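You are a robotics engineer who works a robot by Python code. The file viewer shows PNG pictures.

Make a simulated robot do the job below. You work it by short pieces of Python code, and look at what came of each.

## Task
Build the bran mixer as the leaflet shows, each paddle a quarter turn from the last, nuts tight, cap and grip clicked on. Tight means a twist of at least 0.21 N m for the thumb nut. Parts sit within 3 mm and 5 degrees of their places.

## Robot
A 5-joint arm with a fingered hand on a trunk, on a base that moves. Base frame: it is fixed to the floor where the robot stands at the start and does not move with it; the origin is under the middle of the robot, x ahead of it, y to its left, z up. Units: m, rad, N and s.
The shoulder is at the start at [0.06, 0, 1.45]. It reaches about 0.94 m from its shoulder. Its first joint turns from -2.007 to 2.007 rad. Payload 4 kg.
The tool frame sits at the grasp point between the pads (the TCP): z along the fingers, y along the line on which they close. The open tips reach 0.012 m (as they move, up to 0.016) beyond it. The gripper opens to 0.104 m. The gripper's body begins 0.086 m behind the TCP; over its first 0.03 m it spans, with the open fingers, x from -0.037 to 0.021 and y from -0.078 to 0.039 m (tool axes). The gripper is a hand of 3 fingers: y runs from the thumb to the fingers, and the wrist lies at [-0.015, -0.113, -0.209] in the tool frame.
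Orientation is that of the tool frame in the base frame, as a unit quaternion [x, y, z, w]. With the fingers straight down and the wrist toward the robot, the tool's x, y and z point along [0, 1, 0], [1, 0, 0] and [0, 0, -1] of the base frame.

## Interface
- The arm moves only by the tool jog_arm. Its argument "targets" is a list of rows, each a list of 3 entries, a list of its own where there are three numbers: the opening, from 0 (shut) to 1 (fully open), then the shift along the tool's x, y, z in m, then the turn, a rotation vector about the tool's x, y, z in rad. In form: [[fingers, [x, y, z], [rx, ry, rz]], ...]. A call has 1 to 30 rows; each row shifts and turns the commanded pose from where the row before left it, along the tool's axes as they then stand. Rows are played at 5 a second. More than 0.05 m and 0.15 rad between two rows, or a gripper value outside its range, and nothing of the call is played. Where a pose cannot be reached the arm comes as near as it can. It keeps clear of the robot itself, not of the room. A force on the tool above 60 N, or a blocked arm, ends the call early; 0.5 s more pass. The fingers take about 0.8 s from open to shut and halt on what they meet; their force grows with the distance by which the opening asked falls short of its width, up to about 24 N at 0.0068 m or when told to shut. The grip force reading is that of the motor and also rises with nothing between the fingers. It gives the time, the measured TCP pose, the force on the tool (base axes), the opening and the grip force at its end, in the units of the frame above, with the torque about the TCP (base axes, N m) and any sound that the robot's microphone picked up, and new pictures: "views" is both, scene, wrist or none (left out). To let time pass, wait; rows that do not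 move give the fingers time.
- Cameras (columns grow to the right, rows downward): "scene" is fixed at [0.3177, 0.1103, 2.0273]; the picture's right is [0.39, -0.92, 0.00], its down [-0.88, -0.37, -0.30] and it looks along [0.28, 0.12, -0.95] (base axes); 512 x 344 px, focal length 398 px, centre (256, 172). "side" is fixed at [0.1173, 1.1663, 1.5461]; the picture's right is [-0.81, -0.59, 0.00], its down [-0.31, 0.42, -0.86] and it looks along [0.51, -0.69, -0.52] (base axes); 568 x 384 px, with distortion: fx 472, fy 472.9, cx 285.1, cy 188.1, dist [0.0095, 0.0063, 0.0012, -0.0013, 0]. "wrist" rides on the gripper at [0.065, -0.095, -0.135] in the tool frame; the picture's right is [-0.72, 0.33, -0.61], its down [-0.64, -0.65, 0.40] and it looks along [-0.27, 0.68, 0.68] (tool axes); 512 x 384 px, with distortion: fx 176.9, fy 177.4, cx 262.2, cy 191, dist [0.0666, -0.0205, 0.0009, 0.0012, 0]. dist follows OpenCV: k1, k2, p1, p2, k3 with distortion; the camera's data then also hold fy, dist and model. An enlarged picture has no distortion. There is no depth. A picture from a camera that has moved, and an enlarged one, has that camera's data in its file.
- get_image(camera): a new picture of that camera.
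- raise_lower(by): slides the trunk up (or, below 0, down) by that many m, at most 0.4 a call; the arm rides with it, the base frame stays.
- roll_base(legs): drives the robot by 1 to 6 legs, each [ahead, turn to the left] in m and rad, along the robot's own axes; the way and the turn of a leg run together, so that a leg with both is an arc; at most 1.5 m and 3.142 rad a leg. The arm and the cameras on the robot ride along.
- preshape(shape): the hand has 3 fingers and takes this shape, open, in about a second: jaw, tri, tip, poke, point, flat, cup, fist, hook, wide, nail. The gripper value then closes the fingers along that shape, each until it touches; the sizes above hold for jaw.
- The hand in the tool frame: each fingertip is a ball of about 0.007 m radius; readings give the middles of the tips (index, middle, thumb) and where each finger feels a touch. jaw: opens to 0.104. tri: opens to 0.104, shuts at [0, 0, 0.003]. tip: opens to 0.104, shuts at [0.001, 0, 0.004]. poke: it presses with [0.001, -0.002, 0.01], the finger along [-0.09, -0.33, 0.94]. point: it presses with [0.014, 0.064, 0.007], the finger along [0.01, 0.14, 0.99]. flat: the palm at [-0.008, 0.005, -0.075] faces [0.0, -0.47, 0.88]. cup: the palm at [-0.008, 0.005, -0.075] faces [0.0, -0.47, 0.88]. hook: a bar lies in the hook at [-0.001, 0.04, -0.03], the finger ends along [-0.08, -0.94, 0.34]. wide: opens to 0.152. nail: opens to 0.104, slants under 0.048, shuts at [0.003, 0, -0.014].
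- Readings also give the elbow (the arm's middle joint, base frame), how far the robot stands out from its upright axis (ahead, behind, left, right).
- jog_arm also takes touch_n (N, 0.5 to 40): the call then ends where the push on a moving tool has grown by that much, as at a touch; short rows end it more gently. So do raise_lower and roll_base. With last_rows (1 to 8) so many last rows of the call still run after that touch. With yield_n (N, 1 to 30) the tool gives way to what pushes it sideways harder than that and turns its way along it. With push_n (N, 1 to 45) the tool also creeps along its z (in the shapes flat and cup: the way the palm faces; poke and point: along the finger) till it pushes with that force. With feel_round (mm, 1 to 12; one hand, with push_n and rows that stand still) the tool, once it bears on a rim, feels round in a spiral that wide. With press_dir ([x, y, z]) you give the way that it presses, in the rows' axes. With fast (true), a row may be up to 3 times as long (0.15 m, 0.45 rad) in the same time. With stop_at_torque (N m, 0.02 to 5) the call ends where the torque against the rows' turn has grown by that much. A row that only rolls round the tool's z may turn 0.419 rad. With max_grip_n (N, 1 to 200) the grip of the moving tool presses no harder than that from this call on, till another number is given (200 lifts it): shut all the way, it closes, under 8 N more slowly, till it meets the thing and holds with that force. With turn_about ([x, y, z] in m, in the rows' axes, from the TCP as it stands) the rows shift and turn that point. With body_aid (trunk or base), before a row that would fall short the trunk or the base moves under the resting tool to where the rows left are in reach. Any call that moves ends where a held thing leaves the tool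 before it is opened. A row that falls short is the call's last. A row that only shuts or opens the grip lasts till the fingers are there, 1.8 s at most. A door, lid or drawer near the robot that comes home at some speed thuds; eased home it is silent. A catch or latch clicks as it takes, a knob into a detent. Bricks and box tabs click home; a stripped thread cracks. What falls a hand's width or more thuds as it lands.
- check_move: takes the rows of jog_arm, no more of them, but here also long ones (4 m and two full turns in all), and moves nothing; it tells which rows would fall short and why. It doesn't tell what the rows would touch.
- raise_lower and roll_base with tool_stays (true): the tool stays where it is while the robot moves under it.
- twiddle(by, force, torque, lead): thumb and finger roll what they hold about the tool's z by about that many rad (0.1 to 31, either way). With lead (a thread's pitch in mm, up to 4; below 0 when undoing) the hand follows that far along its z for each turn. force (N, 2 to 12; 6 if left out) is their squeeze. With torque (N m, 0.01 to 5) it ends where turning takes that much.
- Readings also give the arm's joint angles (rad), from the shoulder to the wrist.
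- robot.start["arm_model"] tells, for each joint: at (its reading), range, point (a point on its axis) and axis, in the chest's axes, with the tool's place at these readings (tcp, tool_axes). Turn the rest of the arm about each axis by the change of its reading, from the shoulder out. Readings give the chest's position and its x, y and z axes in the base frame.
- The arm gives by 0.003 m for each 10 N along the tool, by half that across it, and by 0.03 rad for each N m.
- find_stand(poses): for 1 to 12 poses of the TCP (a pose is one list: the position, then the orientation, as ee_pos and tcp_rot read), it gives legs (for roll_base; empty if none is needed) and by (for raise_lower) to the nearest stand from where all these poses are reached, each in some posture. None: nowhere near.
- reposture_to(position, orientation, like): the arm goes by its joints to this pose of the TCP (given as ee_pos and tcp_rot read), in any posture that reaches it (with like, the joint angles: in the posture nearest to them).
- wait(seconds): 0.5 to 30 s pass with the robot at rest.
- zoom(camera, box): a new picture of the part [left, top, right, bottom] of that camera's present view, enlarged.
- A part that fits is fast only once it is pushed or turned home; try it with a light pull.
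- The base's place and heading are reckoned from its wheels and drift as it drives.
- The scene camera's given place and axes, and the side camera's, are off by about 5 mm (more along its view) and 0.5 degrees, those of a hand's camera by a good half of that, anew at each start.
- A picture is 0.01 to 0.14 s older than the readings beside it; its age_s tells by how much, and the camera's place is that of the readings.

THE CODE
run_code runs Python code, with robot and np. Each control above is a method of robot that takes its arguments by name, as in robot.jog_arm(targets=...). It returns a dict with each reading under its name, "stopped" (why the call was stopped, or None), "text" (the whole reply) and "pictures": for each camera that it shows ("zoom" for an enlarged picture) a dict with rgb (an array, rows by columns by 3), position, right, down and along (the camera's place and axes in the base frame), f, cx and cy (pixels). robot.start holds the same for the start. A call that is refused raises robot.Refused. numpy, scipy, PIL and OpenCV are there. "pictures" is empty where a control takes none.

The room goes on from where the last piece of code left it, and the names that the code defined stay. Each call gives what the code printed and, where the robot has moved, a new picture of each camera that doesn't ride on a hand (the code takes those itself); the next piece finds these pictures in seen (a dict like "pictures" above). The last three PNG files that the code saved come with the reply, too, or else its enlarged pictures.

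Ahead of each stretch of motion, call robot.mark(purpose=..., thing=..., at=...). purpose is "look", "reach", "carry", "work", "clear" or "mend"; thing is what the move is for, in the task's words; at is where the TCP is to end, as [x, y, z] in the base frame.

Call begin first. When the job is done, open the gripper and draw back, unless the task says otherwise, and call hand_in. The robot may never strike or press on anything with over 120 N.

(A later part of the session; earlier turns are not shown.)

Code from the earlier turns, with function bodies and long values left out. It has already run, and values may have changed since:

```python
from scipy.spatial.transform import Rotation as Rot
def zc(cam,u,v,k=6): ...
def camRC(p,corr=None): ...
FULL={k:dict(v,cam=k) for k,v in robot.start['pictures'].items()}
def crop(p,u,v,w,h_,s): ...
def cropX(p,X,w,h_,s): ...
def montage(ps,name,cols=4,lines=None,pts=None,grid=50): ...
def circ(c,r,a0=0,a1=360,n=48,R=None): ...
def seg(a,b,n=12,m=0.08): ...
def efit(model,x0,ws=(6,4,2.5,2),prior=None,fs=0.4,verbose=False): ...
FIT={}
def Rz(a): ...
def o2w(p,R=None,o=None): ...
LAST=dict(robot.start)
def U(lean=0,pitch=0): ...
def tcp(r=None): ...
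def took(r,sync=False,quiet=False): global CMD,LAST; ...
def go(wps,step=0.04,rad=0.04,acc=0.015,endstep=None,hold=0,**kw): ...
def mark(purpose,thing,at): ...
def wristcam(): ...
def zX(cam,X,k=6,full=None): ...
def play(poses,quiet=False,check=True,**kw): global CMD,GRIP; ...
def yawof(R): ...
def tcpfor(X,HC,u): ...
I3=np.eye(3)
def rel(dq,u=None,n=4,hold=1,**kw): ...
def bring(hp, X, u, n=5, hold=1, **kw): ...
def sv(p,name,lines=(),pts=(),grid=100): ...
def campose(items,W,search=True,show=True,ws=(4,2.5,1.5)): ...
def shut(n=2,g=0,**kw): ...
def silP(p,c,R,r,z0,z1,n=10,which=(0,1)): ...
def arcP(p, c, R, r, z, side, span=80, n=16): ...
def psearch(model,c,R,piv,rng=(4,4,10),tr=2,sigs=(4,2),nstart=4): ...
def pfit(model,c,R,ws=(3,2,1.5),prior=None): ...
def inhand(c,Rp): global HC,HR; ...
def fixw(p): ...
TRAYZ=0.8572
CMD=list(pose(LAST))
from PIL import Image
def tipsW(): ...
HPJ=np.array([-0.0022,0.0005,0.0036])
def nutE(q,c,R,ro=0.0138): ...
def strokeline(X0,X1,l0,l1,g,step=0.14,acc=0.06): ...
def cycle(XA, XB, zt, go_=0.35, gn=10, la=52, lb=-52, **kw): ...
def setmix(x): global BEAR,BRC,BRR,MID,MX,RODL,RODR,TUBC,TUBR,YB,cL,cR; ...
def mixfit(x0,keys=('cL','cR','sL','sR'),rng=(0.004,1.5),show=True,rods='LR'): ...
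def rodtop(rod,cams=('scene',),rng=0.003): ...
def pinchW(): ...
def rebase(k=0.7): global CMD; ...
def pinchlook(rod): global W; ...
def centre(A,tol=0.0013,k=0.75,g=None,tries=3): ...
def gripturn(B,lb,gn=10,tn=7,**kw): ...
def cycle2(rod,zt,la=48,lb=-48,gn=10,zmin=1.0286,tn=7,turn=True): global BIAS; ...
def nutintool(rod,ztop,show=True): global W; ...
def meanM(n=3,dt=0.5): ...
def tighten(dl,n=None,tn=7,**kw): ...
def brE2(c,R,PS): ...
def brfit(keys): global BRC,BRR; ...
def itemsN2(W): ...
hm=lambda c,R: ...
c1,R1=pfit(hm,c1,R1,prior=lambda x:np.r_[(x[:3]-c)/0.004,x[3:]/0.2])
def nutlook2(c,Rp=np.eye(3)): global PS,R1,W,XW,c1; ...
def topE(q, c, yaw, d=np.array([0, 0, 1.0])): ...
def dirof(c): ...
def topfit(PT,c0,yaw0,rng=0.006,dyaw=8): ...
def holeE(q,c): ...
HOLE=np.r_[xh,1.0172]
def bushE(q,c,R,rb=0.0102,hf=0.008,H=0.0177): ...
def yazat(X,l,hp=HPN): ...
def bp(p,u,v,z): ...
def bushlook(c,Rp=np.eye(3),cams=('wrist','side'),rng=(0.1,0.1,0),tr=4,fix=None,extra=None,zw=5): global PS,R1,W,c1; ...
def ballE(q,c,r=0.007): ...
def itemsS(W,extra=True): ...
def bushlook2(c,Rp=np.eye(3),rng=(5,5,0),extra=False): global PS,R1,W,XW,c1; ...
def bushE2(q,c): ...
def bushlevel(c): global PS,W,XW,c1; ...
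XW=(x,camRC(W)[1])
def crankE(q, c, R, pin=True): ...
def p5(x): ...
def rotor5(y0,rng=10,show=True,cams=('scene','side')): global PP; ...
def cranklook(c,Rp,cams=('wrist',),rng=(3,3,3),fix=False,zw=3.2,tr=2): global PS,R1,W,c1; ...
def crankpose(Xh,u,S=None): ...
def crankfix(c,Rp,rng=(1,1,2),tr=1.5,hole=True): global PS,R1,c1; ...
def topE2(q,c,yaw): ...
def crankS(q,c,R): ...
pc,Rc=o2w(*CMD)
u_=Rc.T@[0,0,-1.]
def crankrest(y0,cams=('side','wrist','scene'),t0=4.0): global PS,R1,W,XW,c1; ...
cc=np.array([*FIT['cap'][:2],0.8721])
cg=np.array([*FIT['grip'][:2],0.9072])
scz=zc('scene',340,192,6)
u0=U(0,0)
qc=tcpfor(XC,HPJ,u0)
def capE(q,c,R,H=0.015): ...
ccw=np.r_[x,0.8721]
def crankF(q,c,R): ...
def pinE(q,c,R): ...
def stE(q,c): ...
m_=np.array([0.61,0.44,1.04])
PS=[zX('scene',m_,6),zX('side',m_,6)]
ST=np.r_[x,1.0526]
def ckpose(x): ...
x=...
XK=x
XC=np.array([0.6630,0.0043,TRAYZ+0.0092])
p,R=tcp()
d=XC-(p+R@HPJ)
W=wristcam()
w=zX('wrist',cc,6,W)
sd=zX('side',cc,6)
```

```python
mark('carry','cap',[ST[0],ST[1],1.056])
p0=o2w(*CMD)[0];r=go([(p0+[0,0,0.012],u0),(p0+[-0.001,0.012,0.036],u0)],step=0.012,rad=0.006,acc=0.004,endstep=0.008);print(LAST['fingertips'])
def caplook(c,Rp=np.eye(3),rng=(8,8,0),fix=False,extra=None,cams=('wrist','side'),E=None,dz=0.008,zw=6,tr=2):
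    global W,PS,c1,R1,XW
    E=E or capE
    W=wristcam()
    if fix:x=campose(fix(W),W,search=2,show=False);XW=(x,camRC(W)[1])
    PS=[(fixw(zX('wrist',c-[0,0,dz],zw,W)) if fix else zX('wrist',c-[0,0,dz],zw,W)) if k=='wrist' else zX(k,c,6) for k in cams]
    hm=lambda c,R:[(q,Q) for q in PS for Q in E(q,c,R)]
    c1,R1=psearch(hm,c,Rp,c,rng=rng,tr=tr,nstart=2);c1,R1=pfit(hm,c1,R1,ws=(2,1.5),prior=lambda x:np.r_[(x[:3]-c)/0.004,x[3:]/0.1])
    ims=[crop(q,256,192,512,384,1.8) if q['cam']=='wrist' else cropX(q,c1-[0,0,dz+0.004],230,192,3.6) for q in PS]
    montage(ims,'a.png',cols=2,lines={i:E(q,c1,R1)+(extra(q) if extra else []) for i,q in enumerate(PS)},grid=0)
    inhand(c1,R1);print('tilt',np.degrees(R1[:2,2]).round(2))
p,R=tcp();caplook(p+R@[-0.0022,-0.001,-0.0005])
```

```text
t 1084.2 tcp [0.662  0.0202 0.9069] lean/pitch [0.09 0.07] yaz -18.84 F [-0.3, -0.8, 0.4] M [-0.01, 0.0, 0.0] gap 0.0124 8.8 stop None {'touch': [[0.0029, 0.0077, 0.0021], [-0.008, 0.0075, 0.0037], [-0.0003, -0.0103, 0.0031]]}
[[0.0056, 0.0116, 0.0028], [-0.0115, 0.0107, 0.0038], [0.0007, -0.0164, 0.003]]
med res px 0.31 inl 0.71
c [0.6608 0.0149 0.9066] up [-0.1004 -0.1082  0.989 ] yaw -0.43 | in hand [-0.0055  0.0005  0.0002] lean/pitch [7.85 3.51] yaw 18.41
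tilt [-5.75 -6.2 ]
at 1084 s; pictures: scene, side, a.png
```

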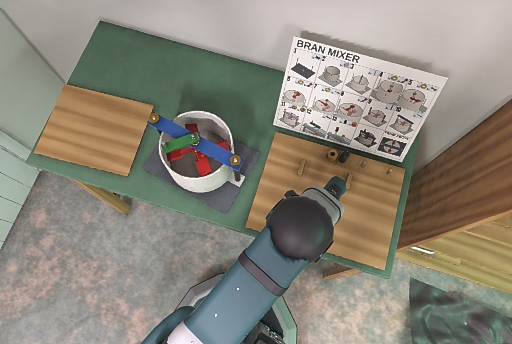

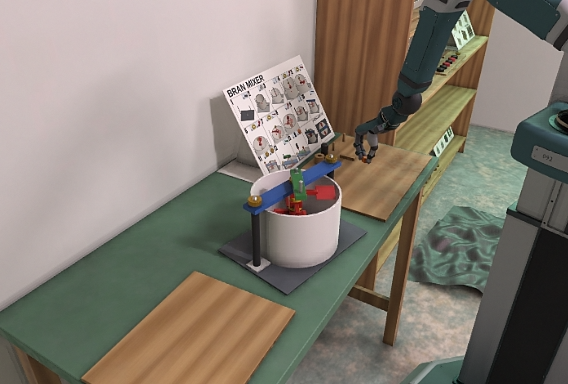

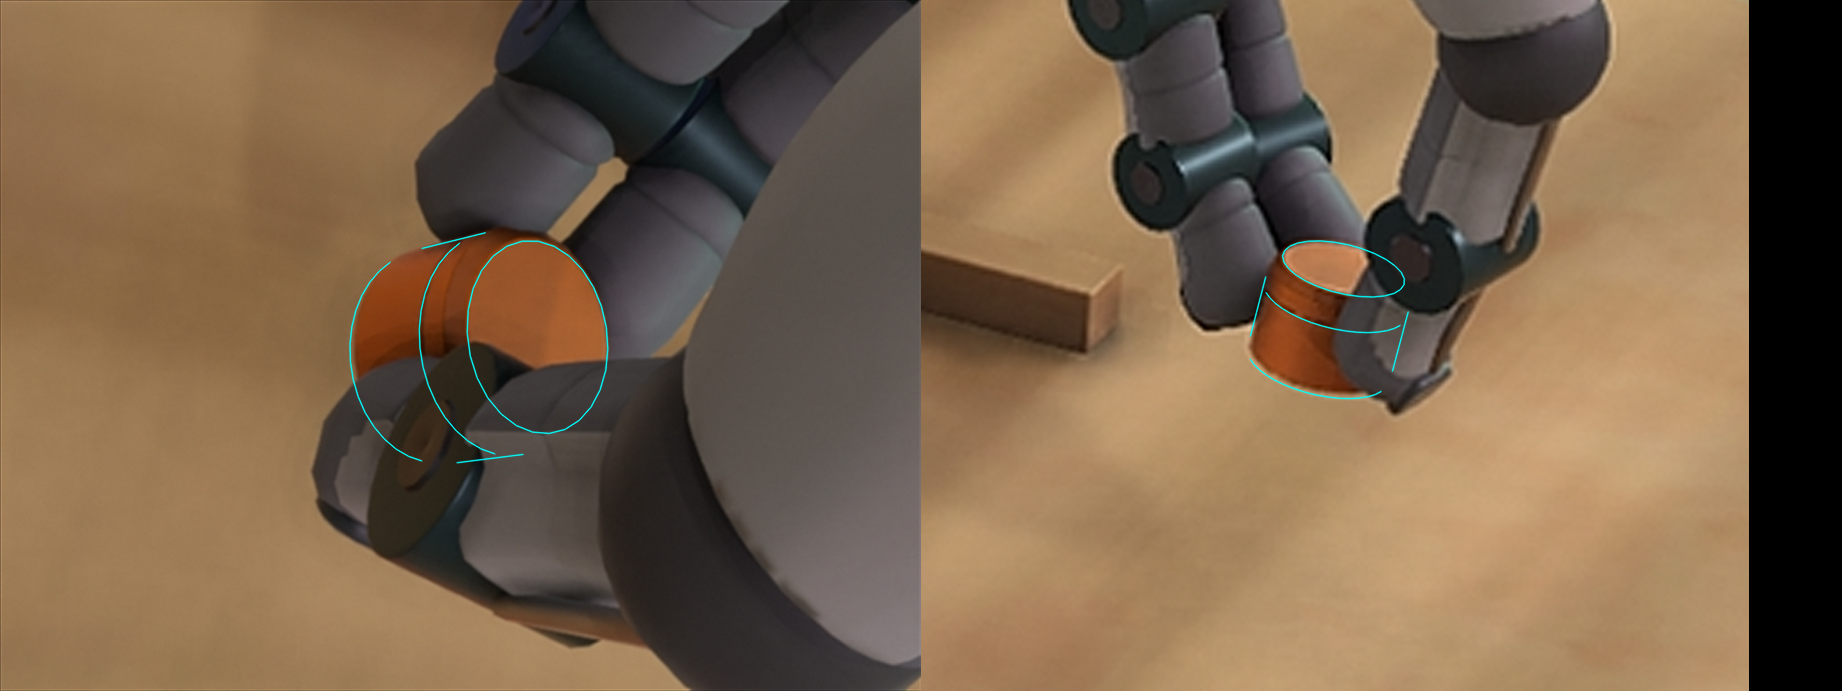

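```python
r=took(robot.wait(seconds=1.5));print(LAST['fingertips'])
caplook(c1,R1,rng=(6,6,0))
```

```text
t 1085.7 tcp [0.662  0.0204 0.9067] lean/pitch [0.09 0.07] yaz -18.84 F [-0.2, -0.7, -0.4] M [0.01, 0.02, -0.01] gap 0.0125 8.9 stop None {'touch': [[0.0029, 0.0062, 0.0018], [-0.008, 0.0066, 0.0032], [0.0, -0.0108, 0.0025]]}
[[0.0056, 0.0116, 0.0028], [-0.0115, 0.0107, 0.0038], [0.0007, -0.0164, 0.003]]
med res px 0.22 inl 0.77
c [0.6612 0.015  0.9065] up [-0.0697 -0.0915  0.9934] yaw -0.21 | in hand [-0.0054  0.001   0.0001] lean/pitch [6.36 2.15] yaw 18.63
tilt [-3.99 -5.24]
at 1086 s; pictures: scene, side, a.png
```

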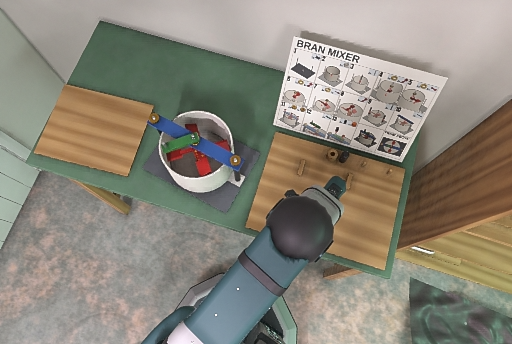

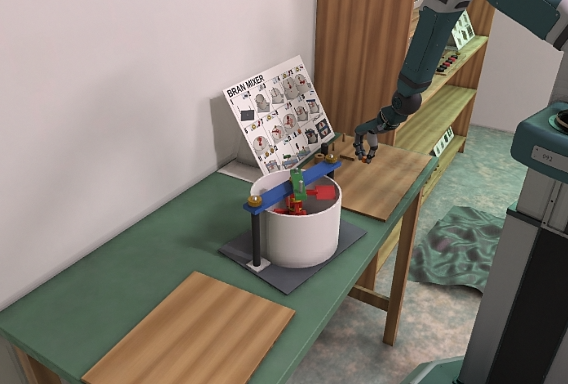

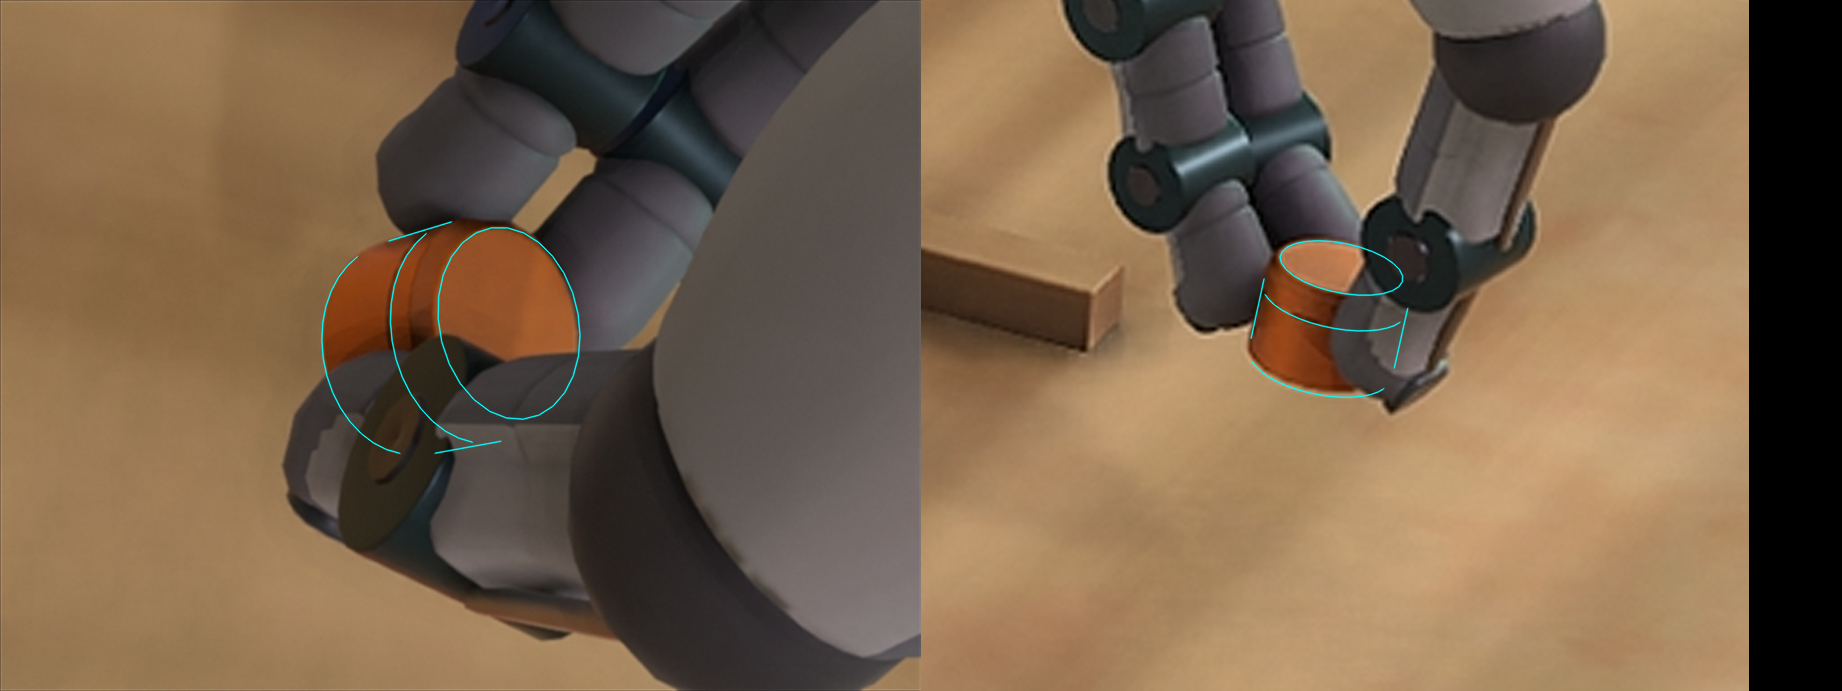

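```python
ucap=U(7.0,2.6);HCC=np.array([-0.004,0.0,0.0001])
q=tcpfor(np.array([ST[0],ST[1],1.0756]),HCC,ucap)
r=go([([0.665,0.10,1.03],U(3,1)),([0.65,0.25,1.10],ucap),(q+[0.002,-0.02,0.010],ucap),(q,ucap)],step=0.04,rad=0.07,acc=0.011,endstep=0.006,hold=1)
print(LAST['fingertips'])
def itemsK(W):
    cK,RK=ckpose(XK)
    it=[(zX('wrist',cK+RK@[0.06,0,0.01],4,W),lambda q:[Q for Q in crankF(q,cK,RK) if len(Q)!=5]+pinE(q,cK,RK))]
    return it+itemsS(W,False)
p,R=tcp();caplook(p+R@HCC,np.eye(3),rng=(6,6,0),fix=itemsK,extra=lambda q:stE(q,ST)+crankF(q,*ckpose(XK))+pinE(q,*ckpose(XK)),zw=4.5,dz=0.015)
b=c1-0.015*R1[:,2];print('bottom-ST',((b-ST)*1000).round(2))
```

```text
t 1089.4 tcp [0.6319 0.4201 1.0739] lean/pitch [6.93 2.84] yaz 34.83 F [0.4, 0.0, -0.4] M [0.02, 0.0, -0.03] gap 0.0117 8.8 stop None {'touch': [[0.0024, 0.0074, 0.0034], [-0.0086, 0.007, 0.0035], [0.0002, -0.0108, 0.0035]]}
[[0.006, 0.0114, 0.0037], [-0.0115, 0.0107, 0.0038], [0.0007, -0.0164, 0.003]]
med res px 0.38 inl 0.69
camera shift mm [-0.4327  1.4772 -2.1454] rot deg [ 0.0112 -0.8468 -0.0353]
med res px 0.38 inl 0.65
c [0.6303 0.4178 1.0784] up [-0.224  -0.0277  0.9742] yaw -0.06 | in hand [-0.0015 -0.0029 -0.0042] lean/pitch [ 0.7  14.34] yaw -34.89
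tilt [-12.84  -1.59]
bottom-ST [-1.37  3.36 11.16]
at 1089 s; pictures: scene, side, a.png
```

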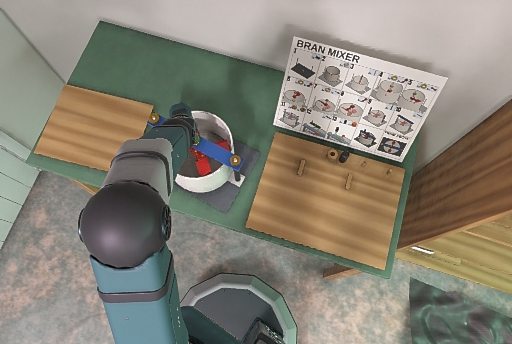

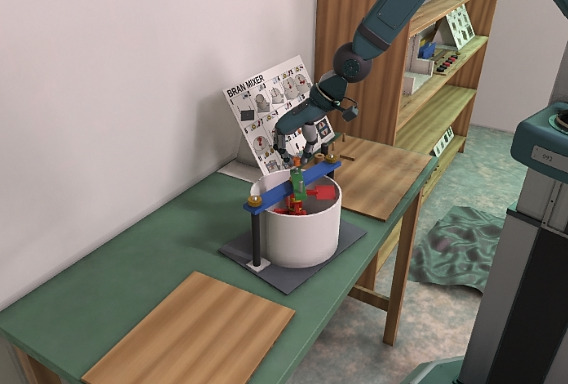

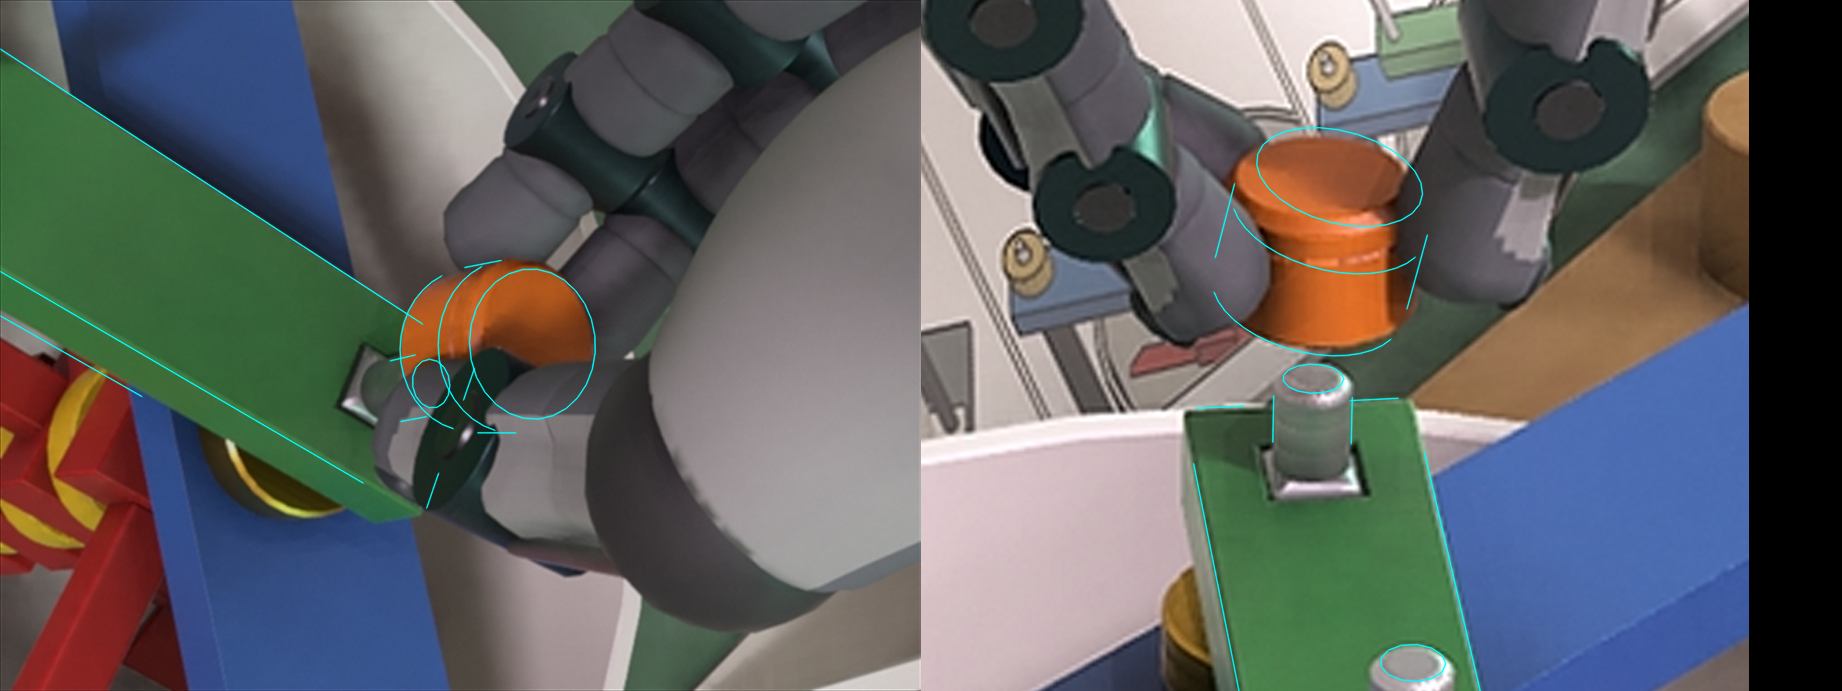

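```python
def orange(q):
    im=q['rgb'].astype(float);r_,g_,b_=im[...,0],im[...,1],im[...,2]
    return (r_>1.45*g_)&(r_>2.0*b_)&(r_>45)
def capE2(q,c,R,H=0.015):
    if q['cam']=='side':return [circ(c,0.0083,n=28,R=R),arcP(q,c,R,0.0098,-H,1,45),arcP(q,c,R,0.010,-0.0052,1,30,10),arcP(q,c,R,0.010,-0.0017,1,35,10)]
    v=(camRC(q)[1]-c)@R;a=np.degrees(np.arctan2(v[1],v[0]))
    L=[circ(c,0.0083,a-170,a+10,16,R),circ(c+R@[0,0,-H],0.0098,a-75,a-5,10,R),circ(c+R@[0,0,-0.0052],0.010,a-75,a+5,10,R),circ(c+R@[0,0,-0.0017],0.010,a-140,a+0,14,R)]
    return L+silP(q,c,R,0.010,-H+0.001,-0.003,6,which=(1,))
def capfit(c,Rp=np.eye(3),rng=(3,3,0),tr=1.5,E=capE2,H=0.015,ref=None,extra=None):
    global c1,R1
    hm=lambda c,R:[(q,Q) for q in PS for Q in E(q,c,R)]
    c1,R1=psearch(hm,c,Rp,c-[0,0,0.005],rng=rng,tr=tr,nstart=2);c1,R1=pfit(hm,c1,R1,ws=(2,1.5),prior=lambda x:np.r_[(x[:3]-c)/0.004,x[3:]/0.1])
    ims=[cropX(q,c1-[0,0,0.01],260,200,3.6) if q['cam']=='wrist' else cropX(q,c1-[0,0,0.012],140,120,6) for q in PS]
    montage(ims,'a.png',cols=2,lines={i:E(q,c1,R1)+stE(q,ST) for i,q in enumerate(PS)},grid=0)
    b=c1-H*R1[:,2];print('top',c1.round(4),'bottom-ST',((b-ST)*1000).round(2),'tilt',np.degrees(R1[:2,2]).round(2));return b
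b=capfit(np.array([0.6335,0.4160,1.076]))
```

```text
med res px 0.46 inl 0.63
top [0.6326 0.4179 1.078 ] bottom-ST [-2.7   2.42 10.4 ] tilt [1.08 2.4 ]
at 1089 s; pictures: a.png
```

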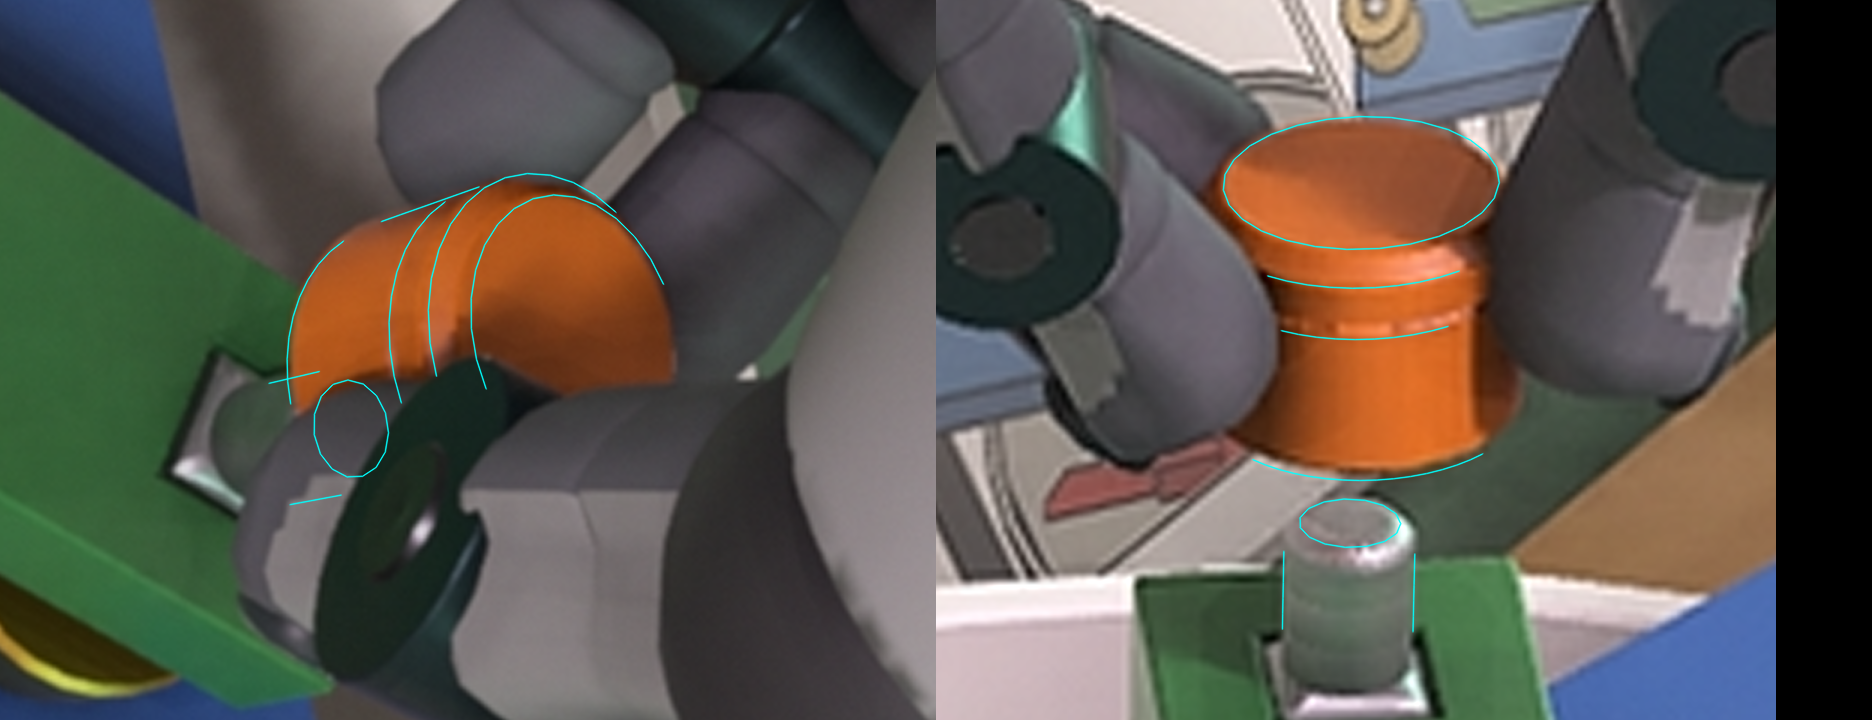

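```python
def capE2(q,c,R,H=0.0144):
    if q['cam']=='side':return [circ(c,0.0081,n=28,R=R),arcP(q,c,R,0.0097,-H,1,55),arcP(q,c,R,0.0098,-0.0045,1,30,10)]
    v=(camRC(q)[1]-c)@R;a=np.degrees(np.arctan2(v[1],v[0]))
    L=[circ(c,0.0081,a-205,a-130,10,R),circ(c+R@[0,0,-H],0.0097,a-75,a-5,10,R),circ(c+R@[0,0,-0.0045],0.0098,a-60,a-5,8,R),circ(c+R@[0,0,-0.0017],0.0098,a-125,a-90,8,R)]
    return L+silP(q,c,R,0.0098,-H+0.001,-0.003,6,which=(1,))
def capsee(c,Rp,rng=(3,3,0)):
    global W,XW,PS
    W=wristcam();x=campose(itemsK(W),W,search=2,show=False);XW=(x,camRC(W)[1])
    PS=[fixw(zX('wrist',c-[0,0,0.012],6,W)),zX('side',c,6)]
    return capfit(c,Rp,rng,E=capE2,H=0.0144)
b=capfit(c1,R1,E=capE2,H=0.0144)
p_=tcp()[0];d=ST-b
r=rel(np.r_[0.8*d[:2],d[2]+0.0032],n=3,hold=2)
b=capsee(c1+(tcp()[0]-p_),R1)
```

```text
med res px 0.33 inl 0.72
top [0.6323 0.418  1.0779] bottom-ST [-2.73  2.57 10.93] tilt [0.05 2.54]
t 1090.5 tcp [0.6329 0.417  1.0666] lean/pitch [6.9  2.96] yaz 34.31 F [-0.2, 0.6, 0.4] M [0.01, -0.01, -0.01] gap 0.0117 9.4 stop None {'touch': [[0.0009, 0.007, 0.003], [-0.008, 0.0066, 0.0029], [0.0004, -0.0101, 0.0024]]}
med res px 0.44 inl 0.64
camera shift mm [-0.1267  2.385  -3.8381] rot deg [-0.0137 -0.7167  0.0226]
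med res px 0.38 inl 0.69
top [0.6341 0.4147 1.0686] bottom-ST [-0.81 -0.65  1.63] tilt [-0.16  2.11]
at 1091 s; pictures: scene, side, a.png
```

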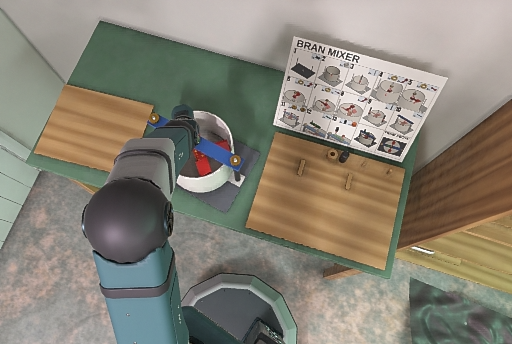

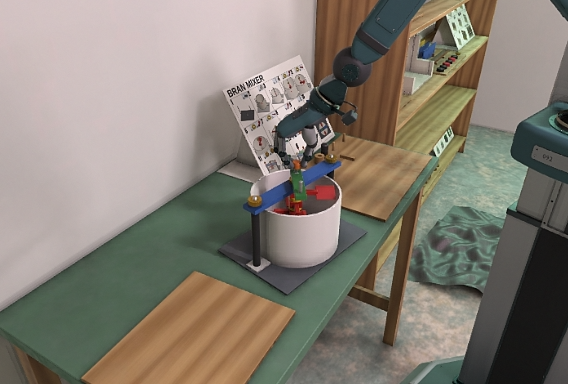

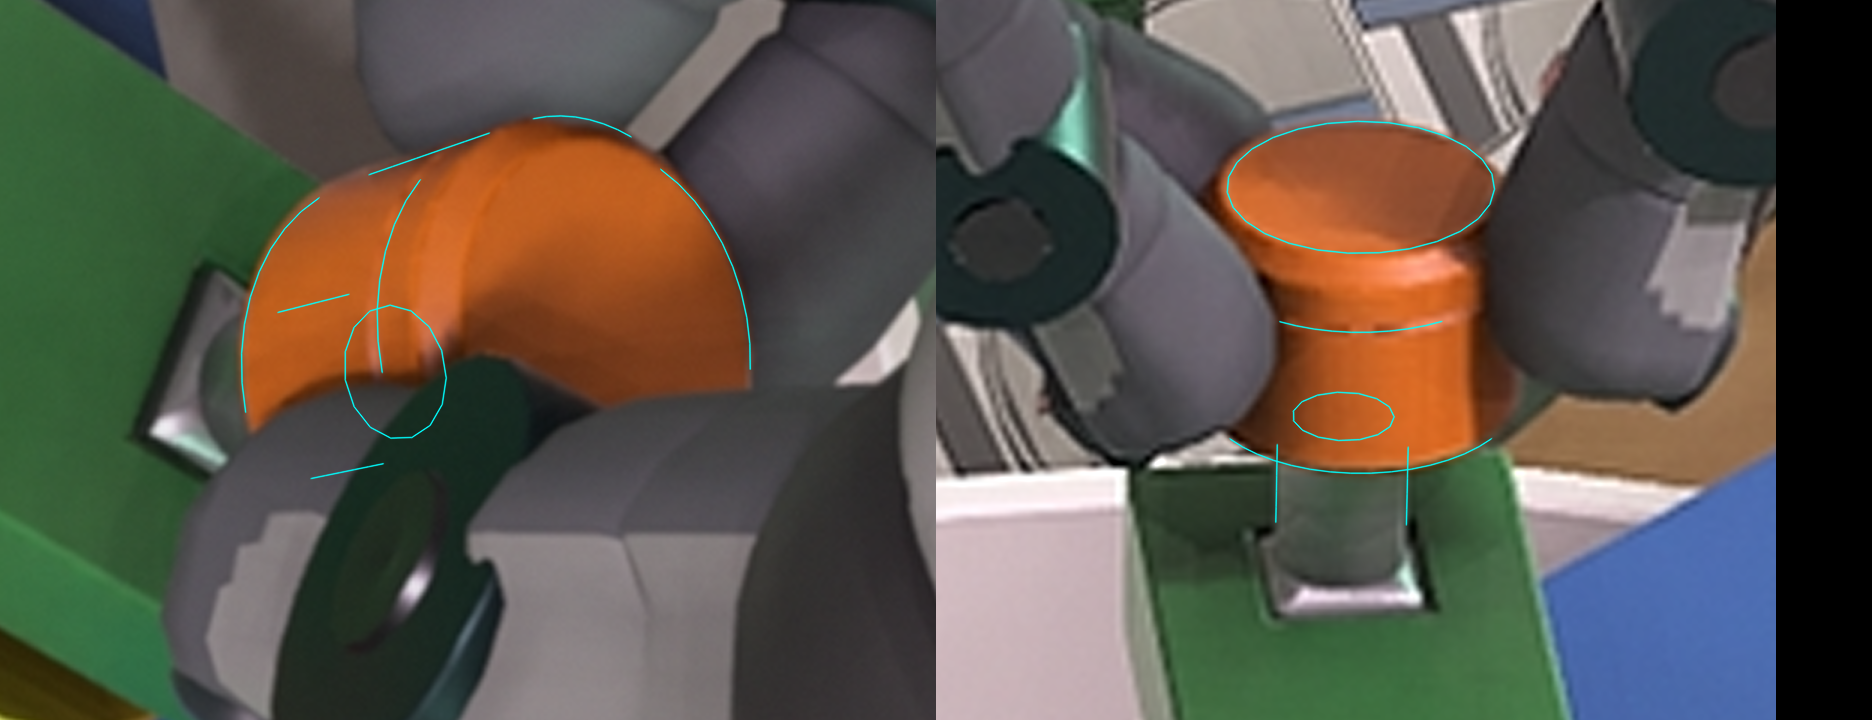

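```python
p_=tcp()[0];pc,Rc=o2w(*CMD)
ps=[(0,pc+d_,Rc) for d_ in np.array([[0.0006,0.0005,0],[0.0007,0.0005,-0.0008],[0.0007,0.0005,-0.002],[0.0007,0.0005,-0.0035],[0.0007,0.0005,-0.005],[0.0007,0.0005,-0.0062]])]
r=play(ps,touch_n=2.5)
print([l for l in r['text'].split('\n') if 'ound' in l or 'click' in l])
b=capsee(c1+(tcp()[0]-p_),R1,rng=(5,5,0))
```

```text
t 1092.1 tcp [0.6335 0.4169 1.0613] lean/pitch [6.84 2.85] yaz 34.21 F [-0.5, -0.6, 0.7] M [0.03, -0.02, -0.04] gap 0.009 6.2 stop None {'touch': [[0.0048, 0.0065, 0.003], [-0.0086, 0.0072, 0.0033], [0.0005, -0.009, 0.0018]]}
[]
med res px 0.42 inl 0.66
camera shift mm [ 1.2033 -1.3886 -1.8311] rot deg [ 0.51   -0.2946  0.2634]
med res px 0.31 inl 0.65
top [0.6369 0.4145 1.0635] bottom-ST [-1.61 -0.05 -3.06] tilt [13.86 -1.  ]
at 1092 s; pictures: scene, side, a.png
```

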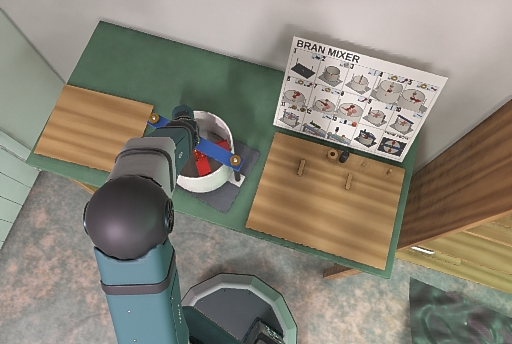

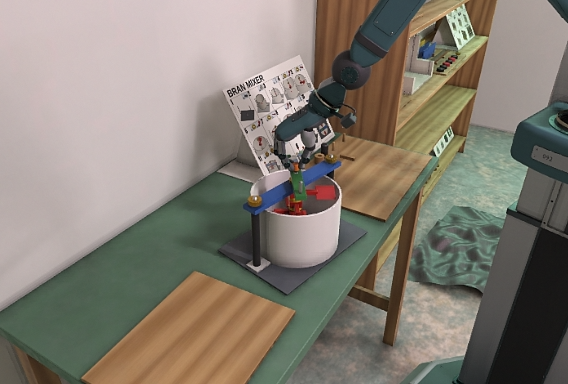

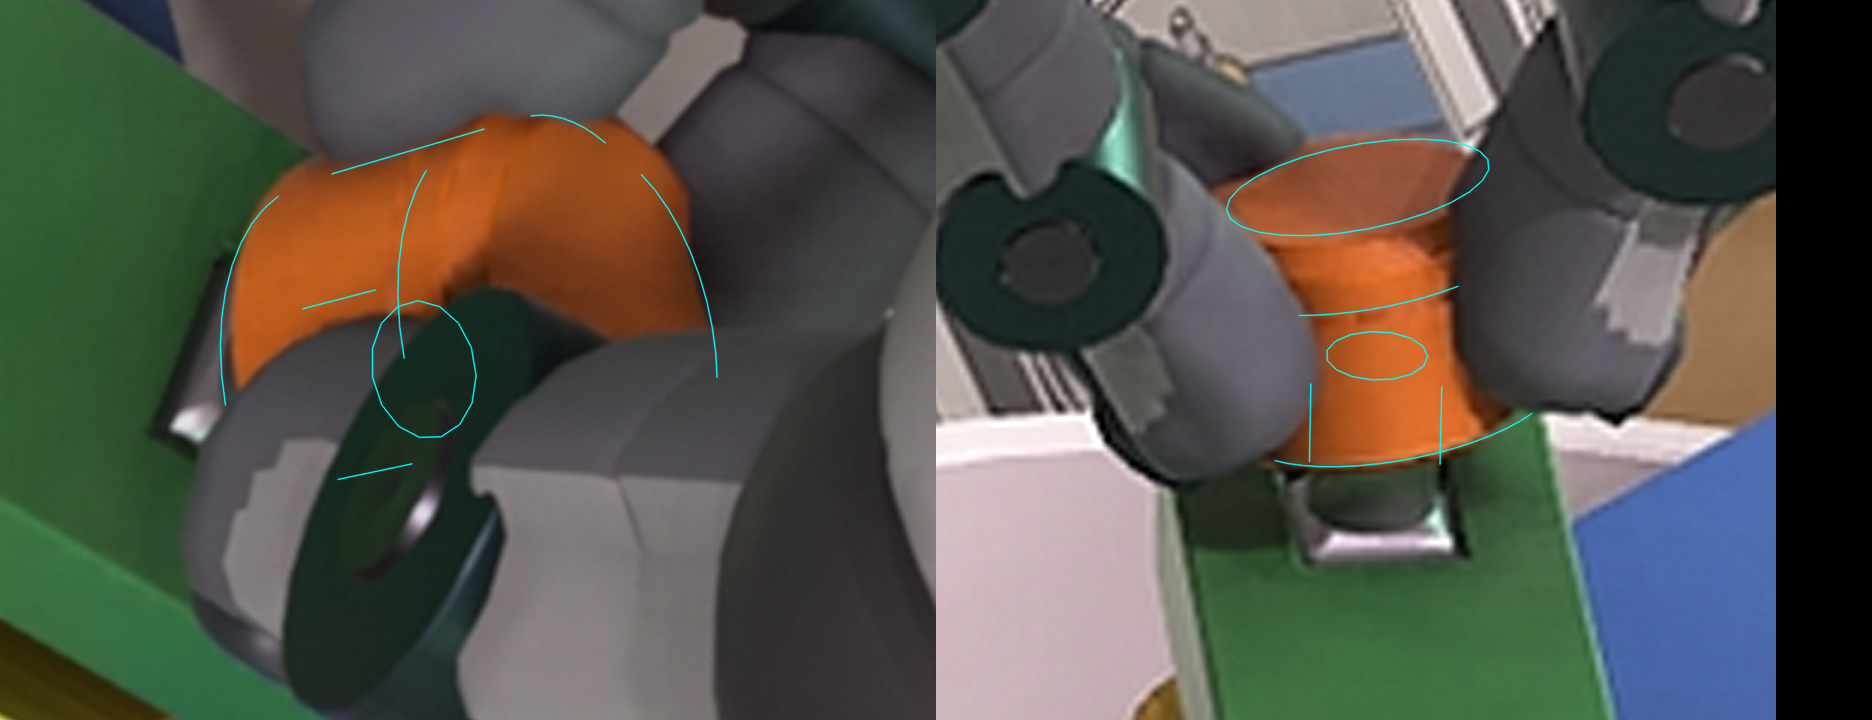

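```python
r=took(robot.wait(seconds=0.6));print(LAST['fingertips'],r.get('mean force'))
b=capsee(c1,R1,rng=(10,10,0))
Image.open('a.png').save('b.png')
montage([cropX(q,c1-[0,0,0.01],260,200,3.6) if q['cam']=='wrist' else cropX(q,c1-[0,0,0.012],140,120,6) for q in PS],'a.png',cols=2,grid=0)
```

```text
t 1092.9 tcp [0.6334 0.417  1.0614] lean/pitch [6.84 2.85] yaz 34.21 F [0.8, 0.1, 0.7] M [0.01, 0.01, -0.04] gap 0.0089 6.6 stop None {'touch': [[0.0051, 0.0064, 0.0033], [-0.0105, 0.0076, 0.0024], [-0.0007, -0.0089, 0.0021]]}
[[0.006, 0.0076, 0.003], [-0.0109, 0.0092, 0.004], [0.0006, -0.012, 0.0009]] [0.22, -0.2, -0.06]
med res px 0.42 inl 0.65
camera shift mm [ 0.8594 -1.4801 -1.9593] rot deg [ 0.5187 -0.3748  0.2686]
med res px 0.32 inl 0.65
top [0.637  0.415  1.0638] bottom-ST [-2.01 -0.29 -2.58] tilt [15.94  1.78]
at 1093 s; pictures: scene, side, b.png, a.png
```

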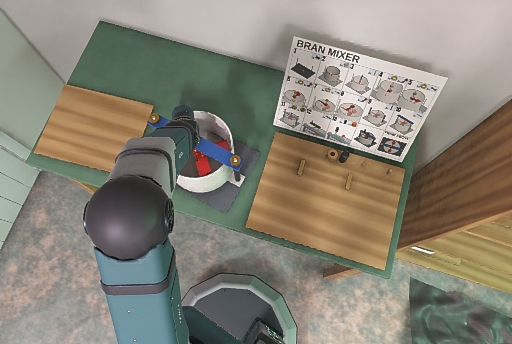

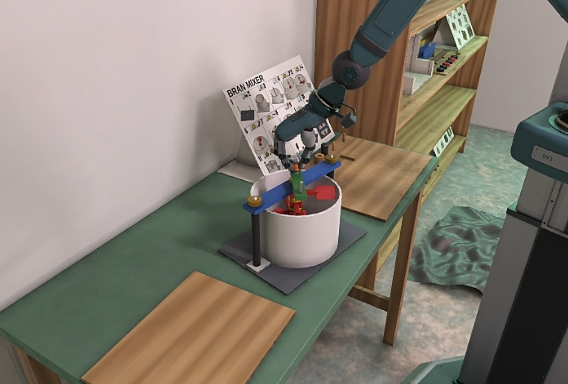

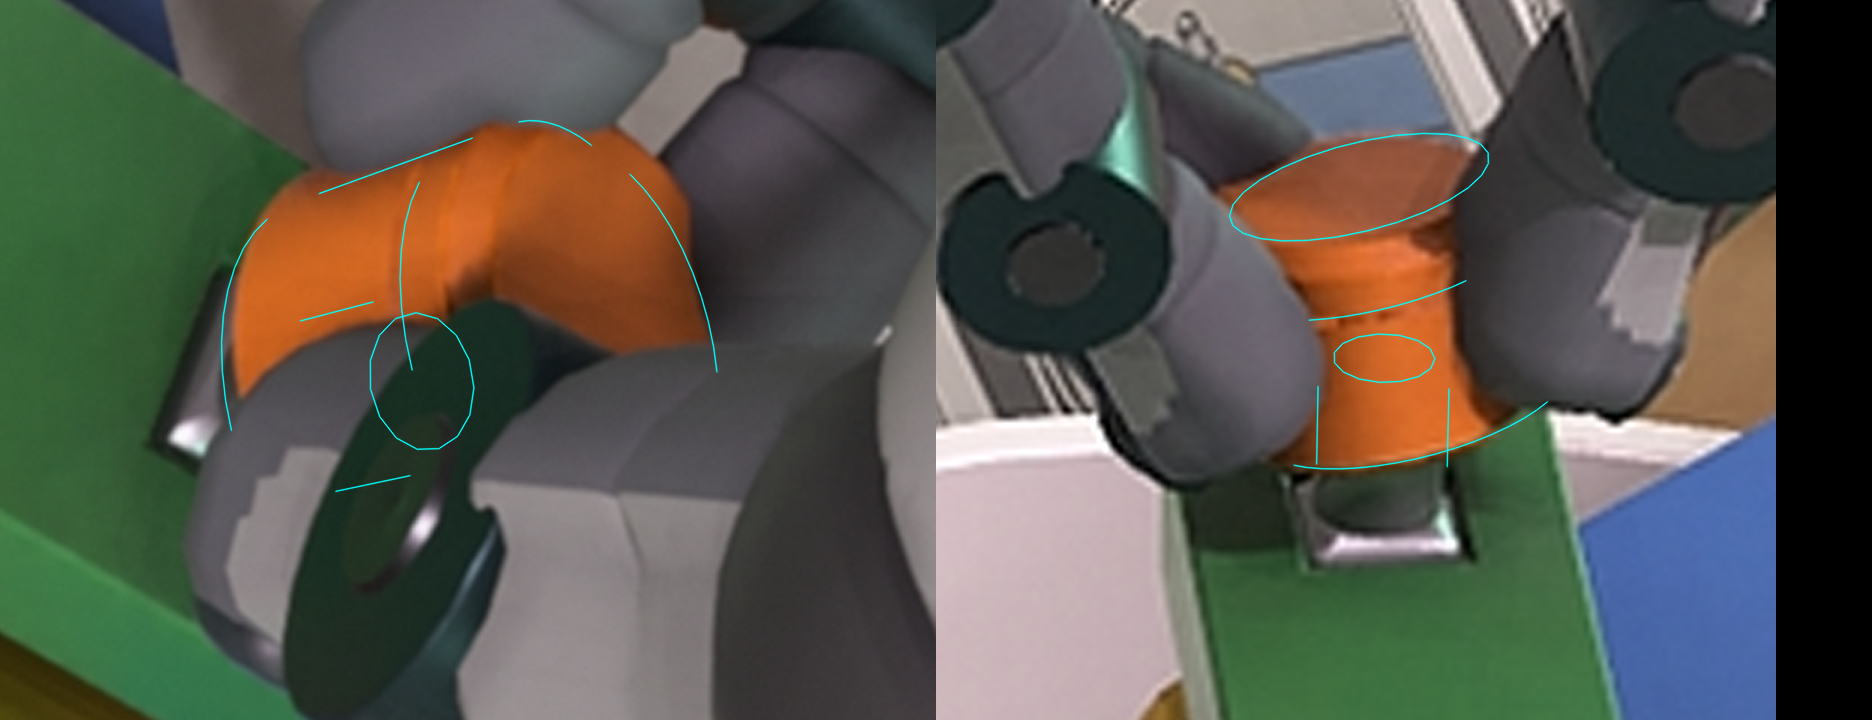

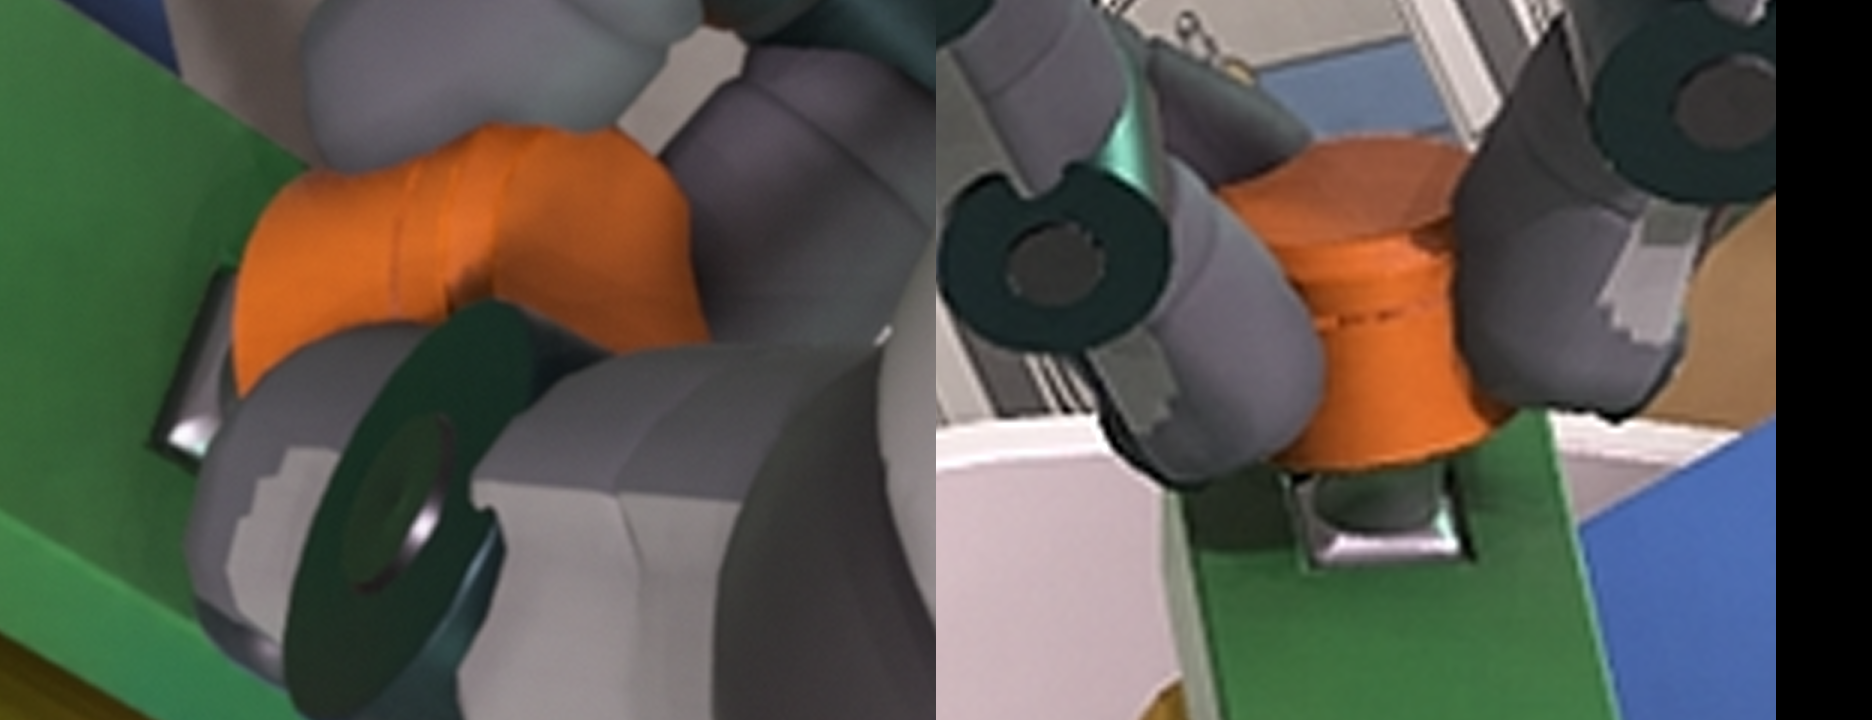

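```python
p_=tcp()[0];pc,Rc=o2w(*CMD)
ps=[(0,pc+d_,Rc) for d_ in np.array([[-0.0003,0,-0.001],[-0.0004,0,-0.002],[-0.0004,0,-0.003],[-0.0004,0,-0.004],[-0.0004,0,-0.004]])]
r=play(ps,touch_n=4)
print(r['text'][-900:])
b=capsee(np.array([ST[0]+0.0005,ST[1],c1[2]-0.004]),Rot.from_euler('y',np.radians(6)).as_matrix(),rng=(8,8,0))
Image.open('a.png').save('b.png')
montage([cropX(q,c1-[0,0,0.01],260,200,3.6) if q['cam']=='wrist' else cropX(q,c1-[0,0,0.012],140,120,6) for q in PS],'a.png',cols=2,grid=0)
```

```text
t 1094.6 tcp [0.6354 0.417  1.0577] lean/pitch [6.94 2.81] yaz 34.31 F [0.4, 0.1, 0.7] M [0.0, 0.0, -0.03] gap 0.008 7.3 stop None {'touch': [[0.004, 0.0061, 0.003], [-0.008, 0.0057, 0.0076], [-0.0002, -0.01, 0.0024]]}
t: 1094.6
ee_pos: [0.6364, 0.4216, 1.0592]
tcp_rot: [0.467, 0.882, -0.05, 0.042]
ft_force: [0.4, 0.1, 0.7]
moment: [0.0, 0.0, -0.03]
finger_gap: 0.008
finger_force: 7.3
shape: jaw
fingertips: [[0.0047, 0.0079, 0.0035], [-0.011, 0.008, 0.0035], [-0.0002, -0.0121, 0.0025]]
touch: [[0.004, 0.0061, 0.003], [-0.008, 0.0057, 0.0076], [-0.0002, -0.01, 0.0024]]
joint angles: [0.944, 0.628, 0.0, 1.972, 0.0, -0.068, -0.213]
elbow: [0.3497, 0.2844, 1.5607]
joints allow a turn about the tool's z of: [0.0, 0.0]
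trunk travel left (down, up): [-0.819, 0.171]
robot x, y, heading: [0.1285, 0.1308, 1.366]
stands out: [0.439, 0.286, 0.326, 0.486]
chest position: [0.1275, 0.1317, 1.3064]
chest axes: [[0.2013, 0.9795, 0.0], [-0.9795, 0.2013, 0.0], [0.0, 0.0, 1.0]]
med res px 0.46 inl 0.6
camera shift mm [-0.3298  0.0924 -3.8292] rot deg [ 0.2533 -0.8489 -0.0168]
med res px 0.46 inl 0.62
top [0.6367 0.4144 1.0598] bottom-ST [-2.12 -0.21 -6.65] tilt [15.3  -0.75]
at 1095 s; pictures: scene, side, b.png, a.png
```

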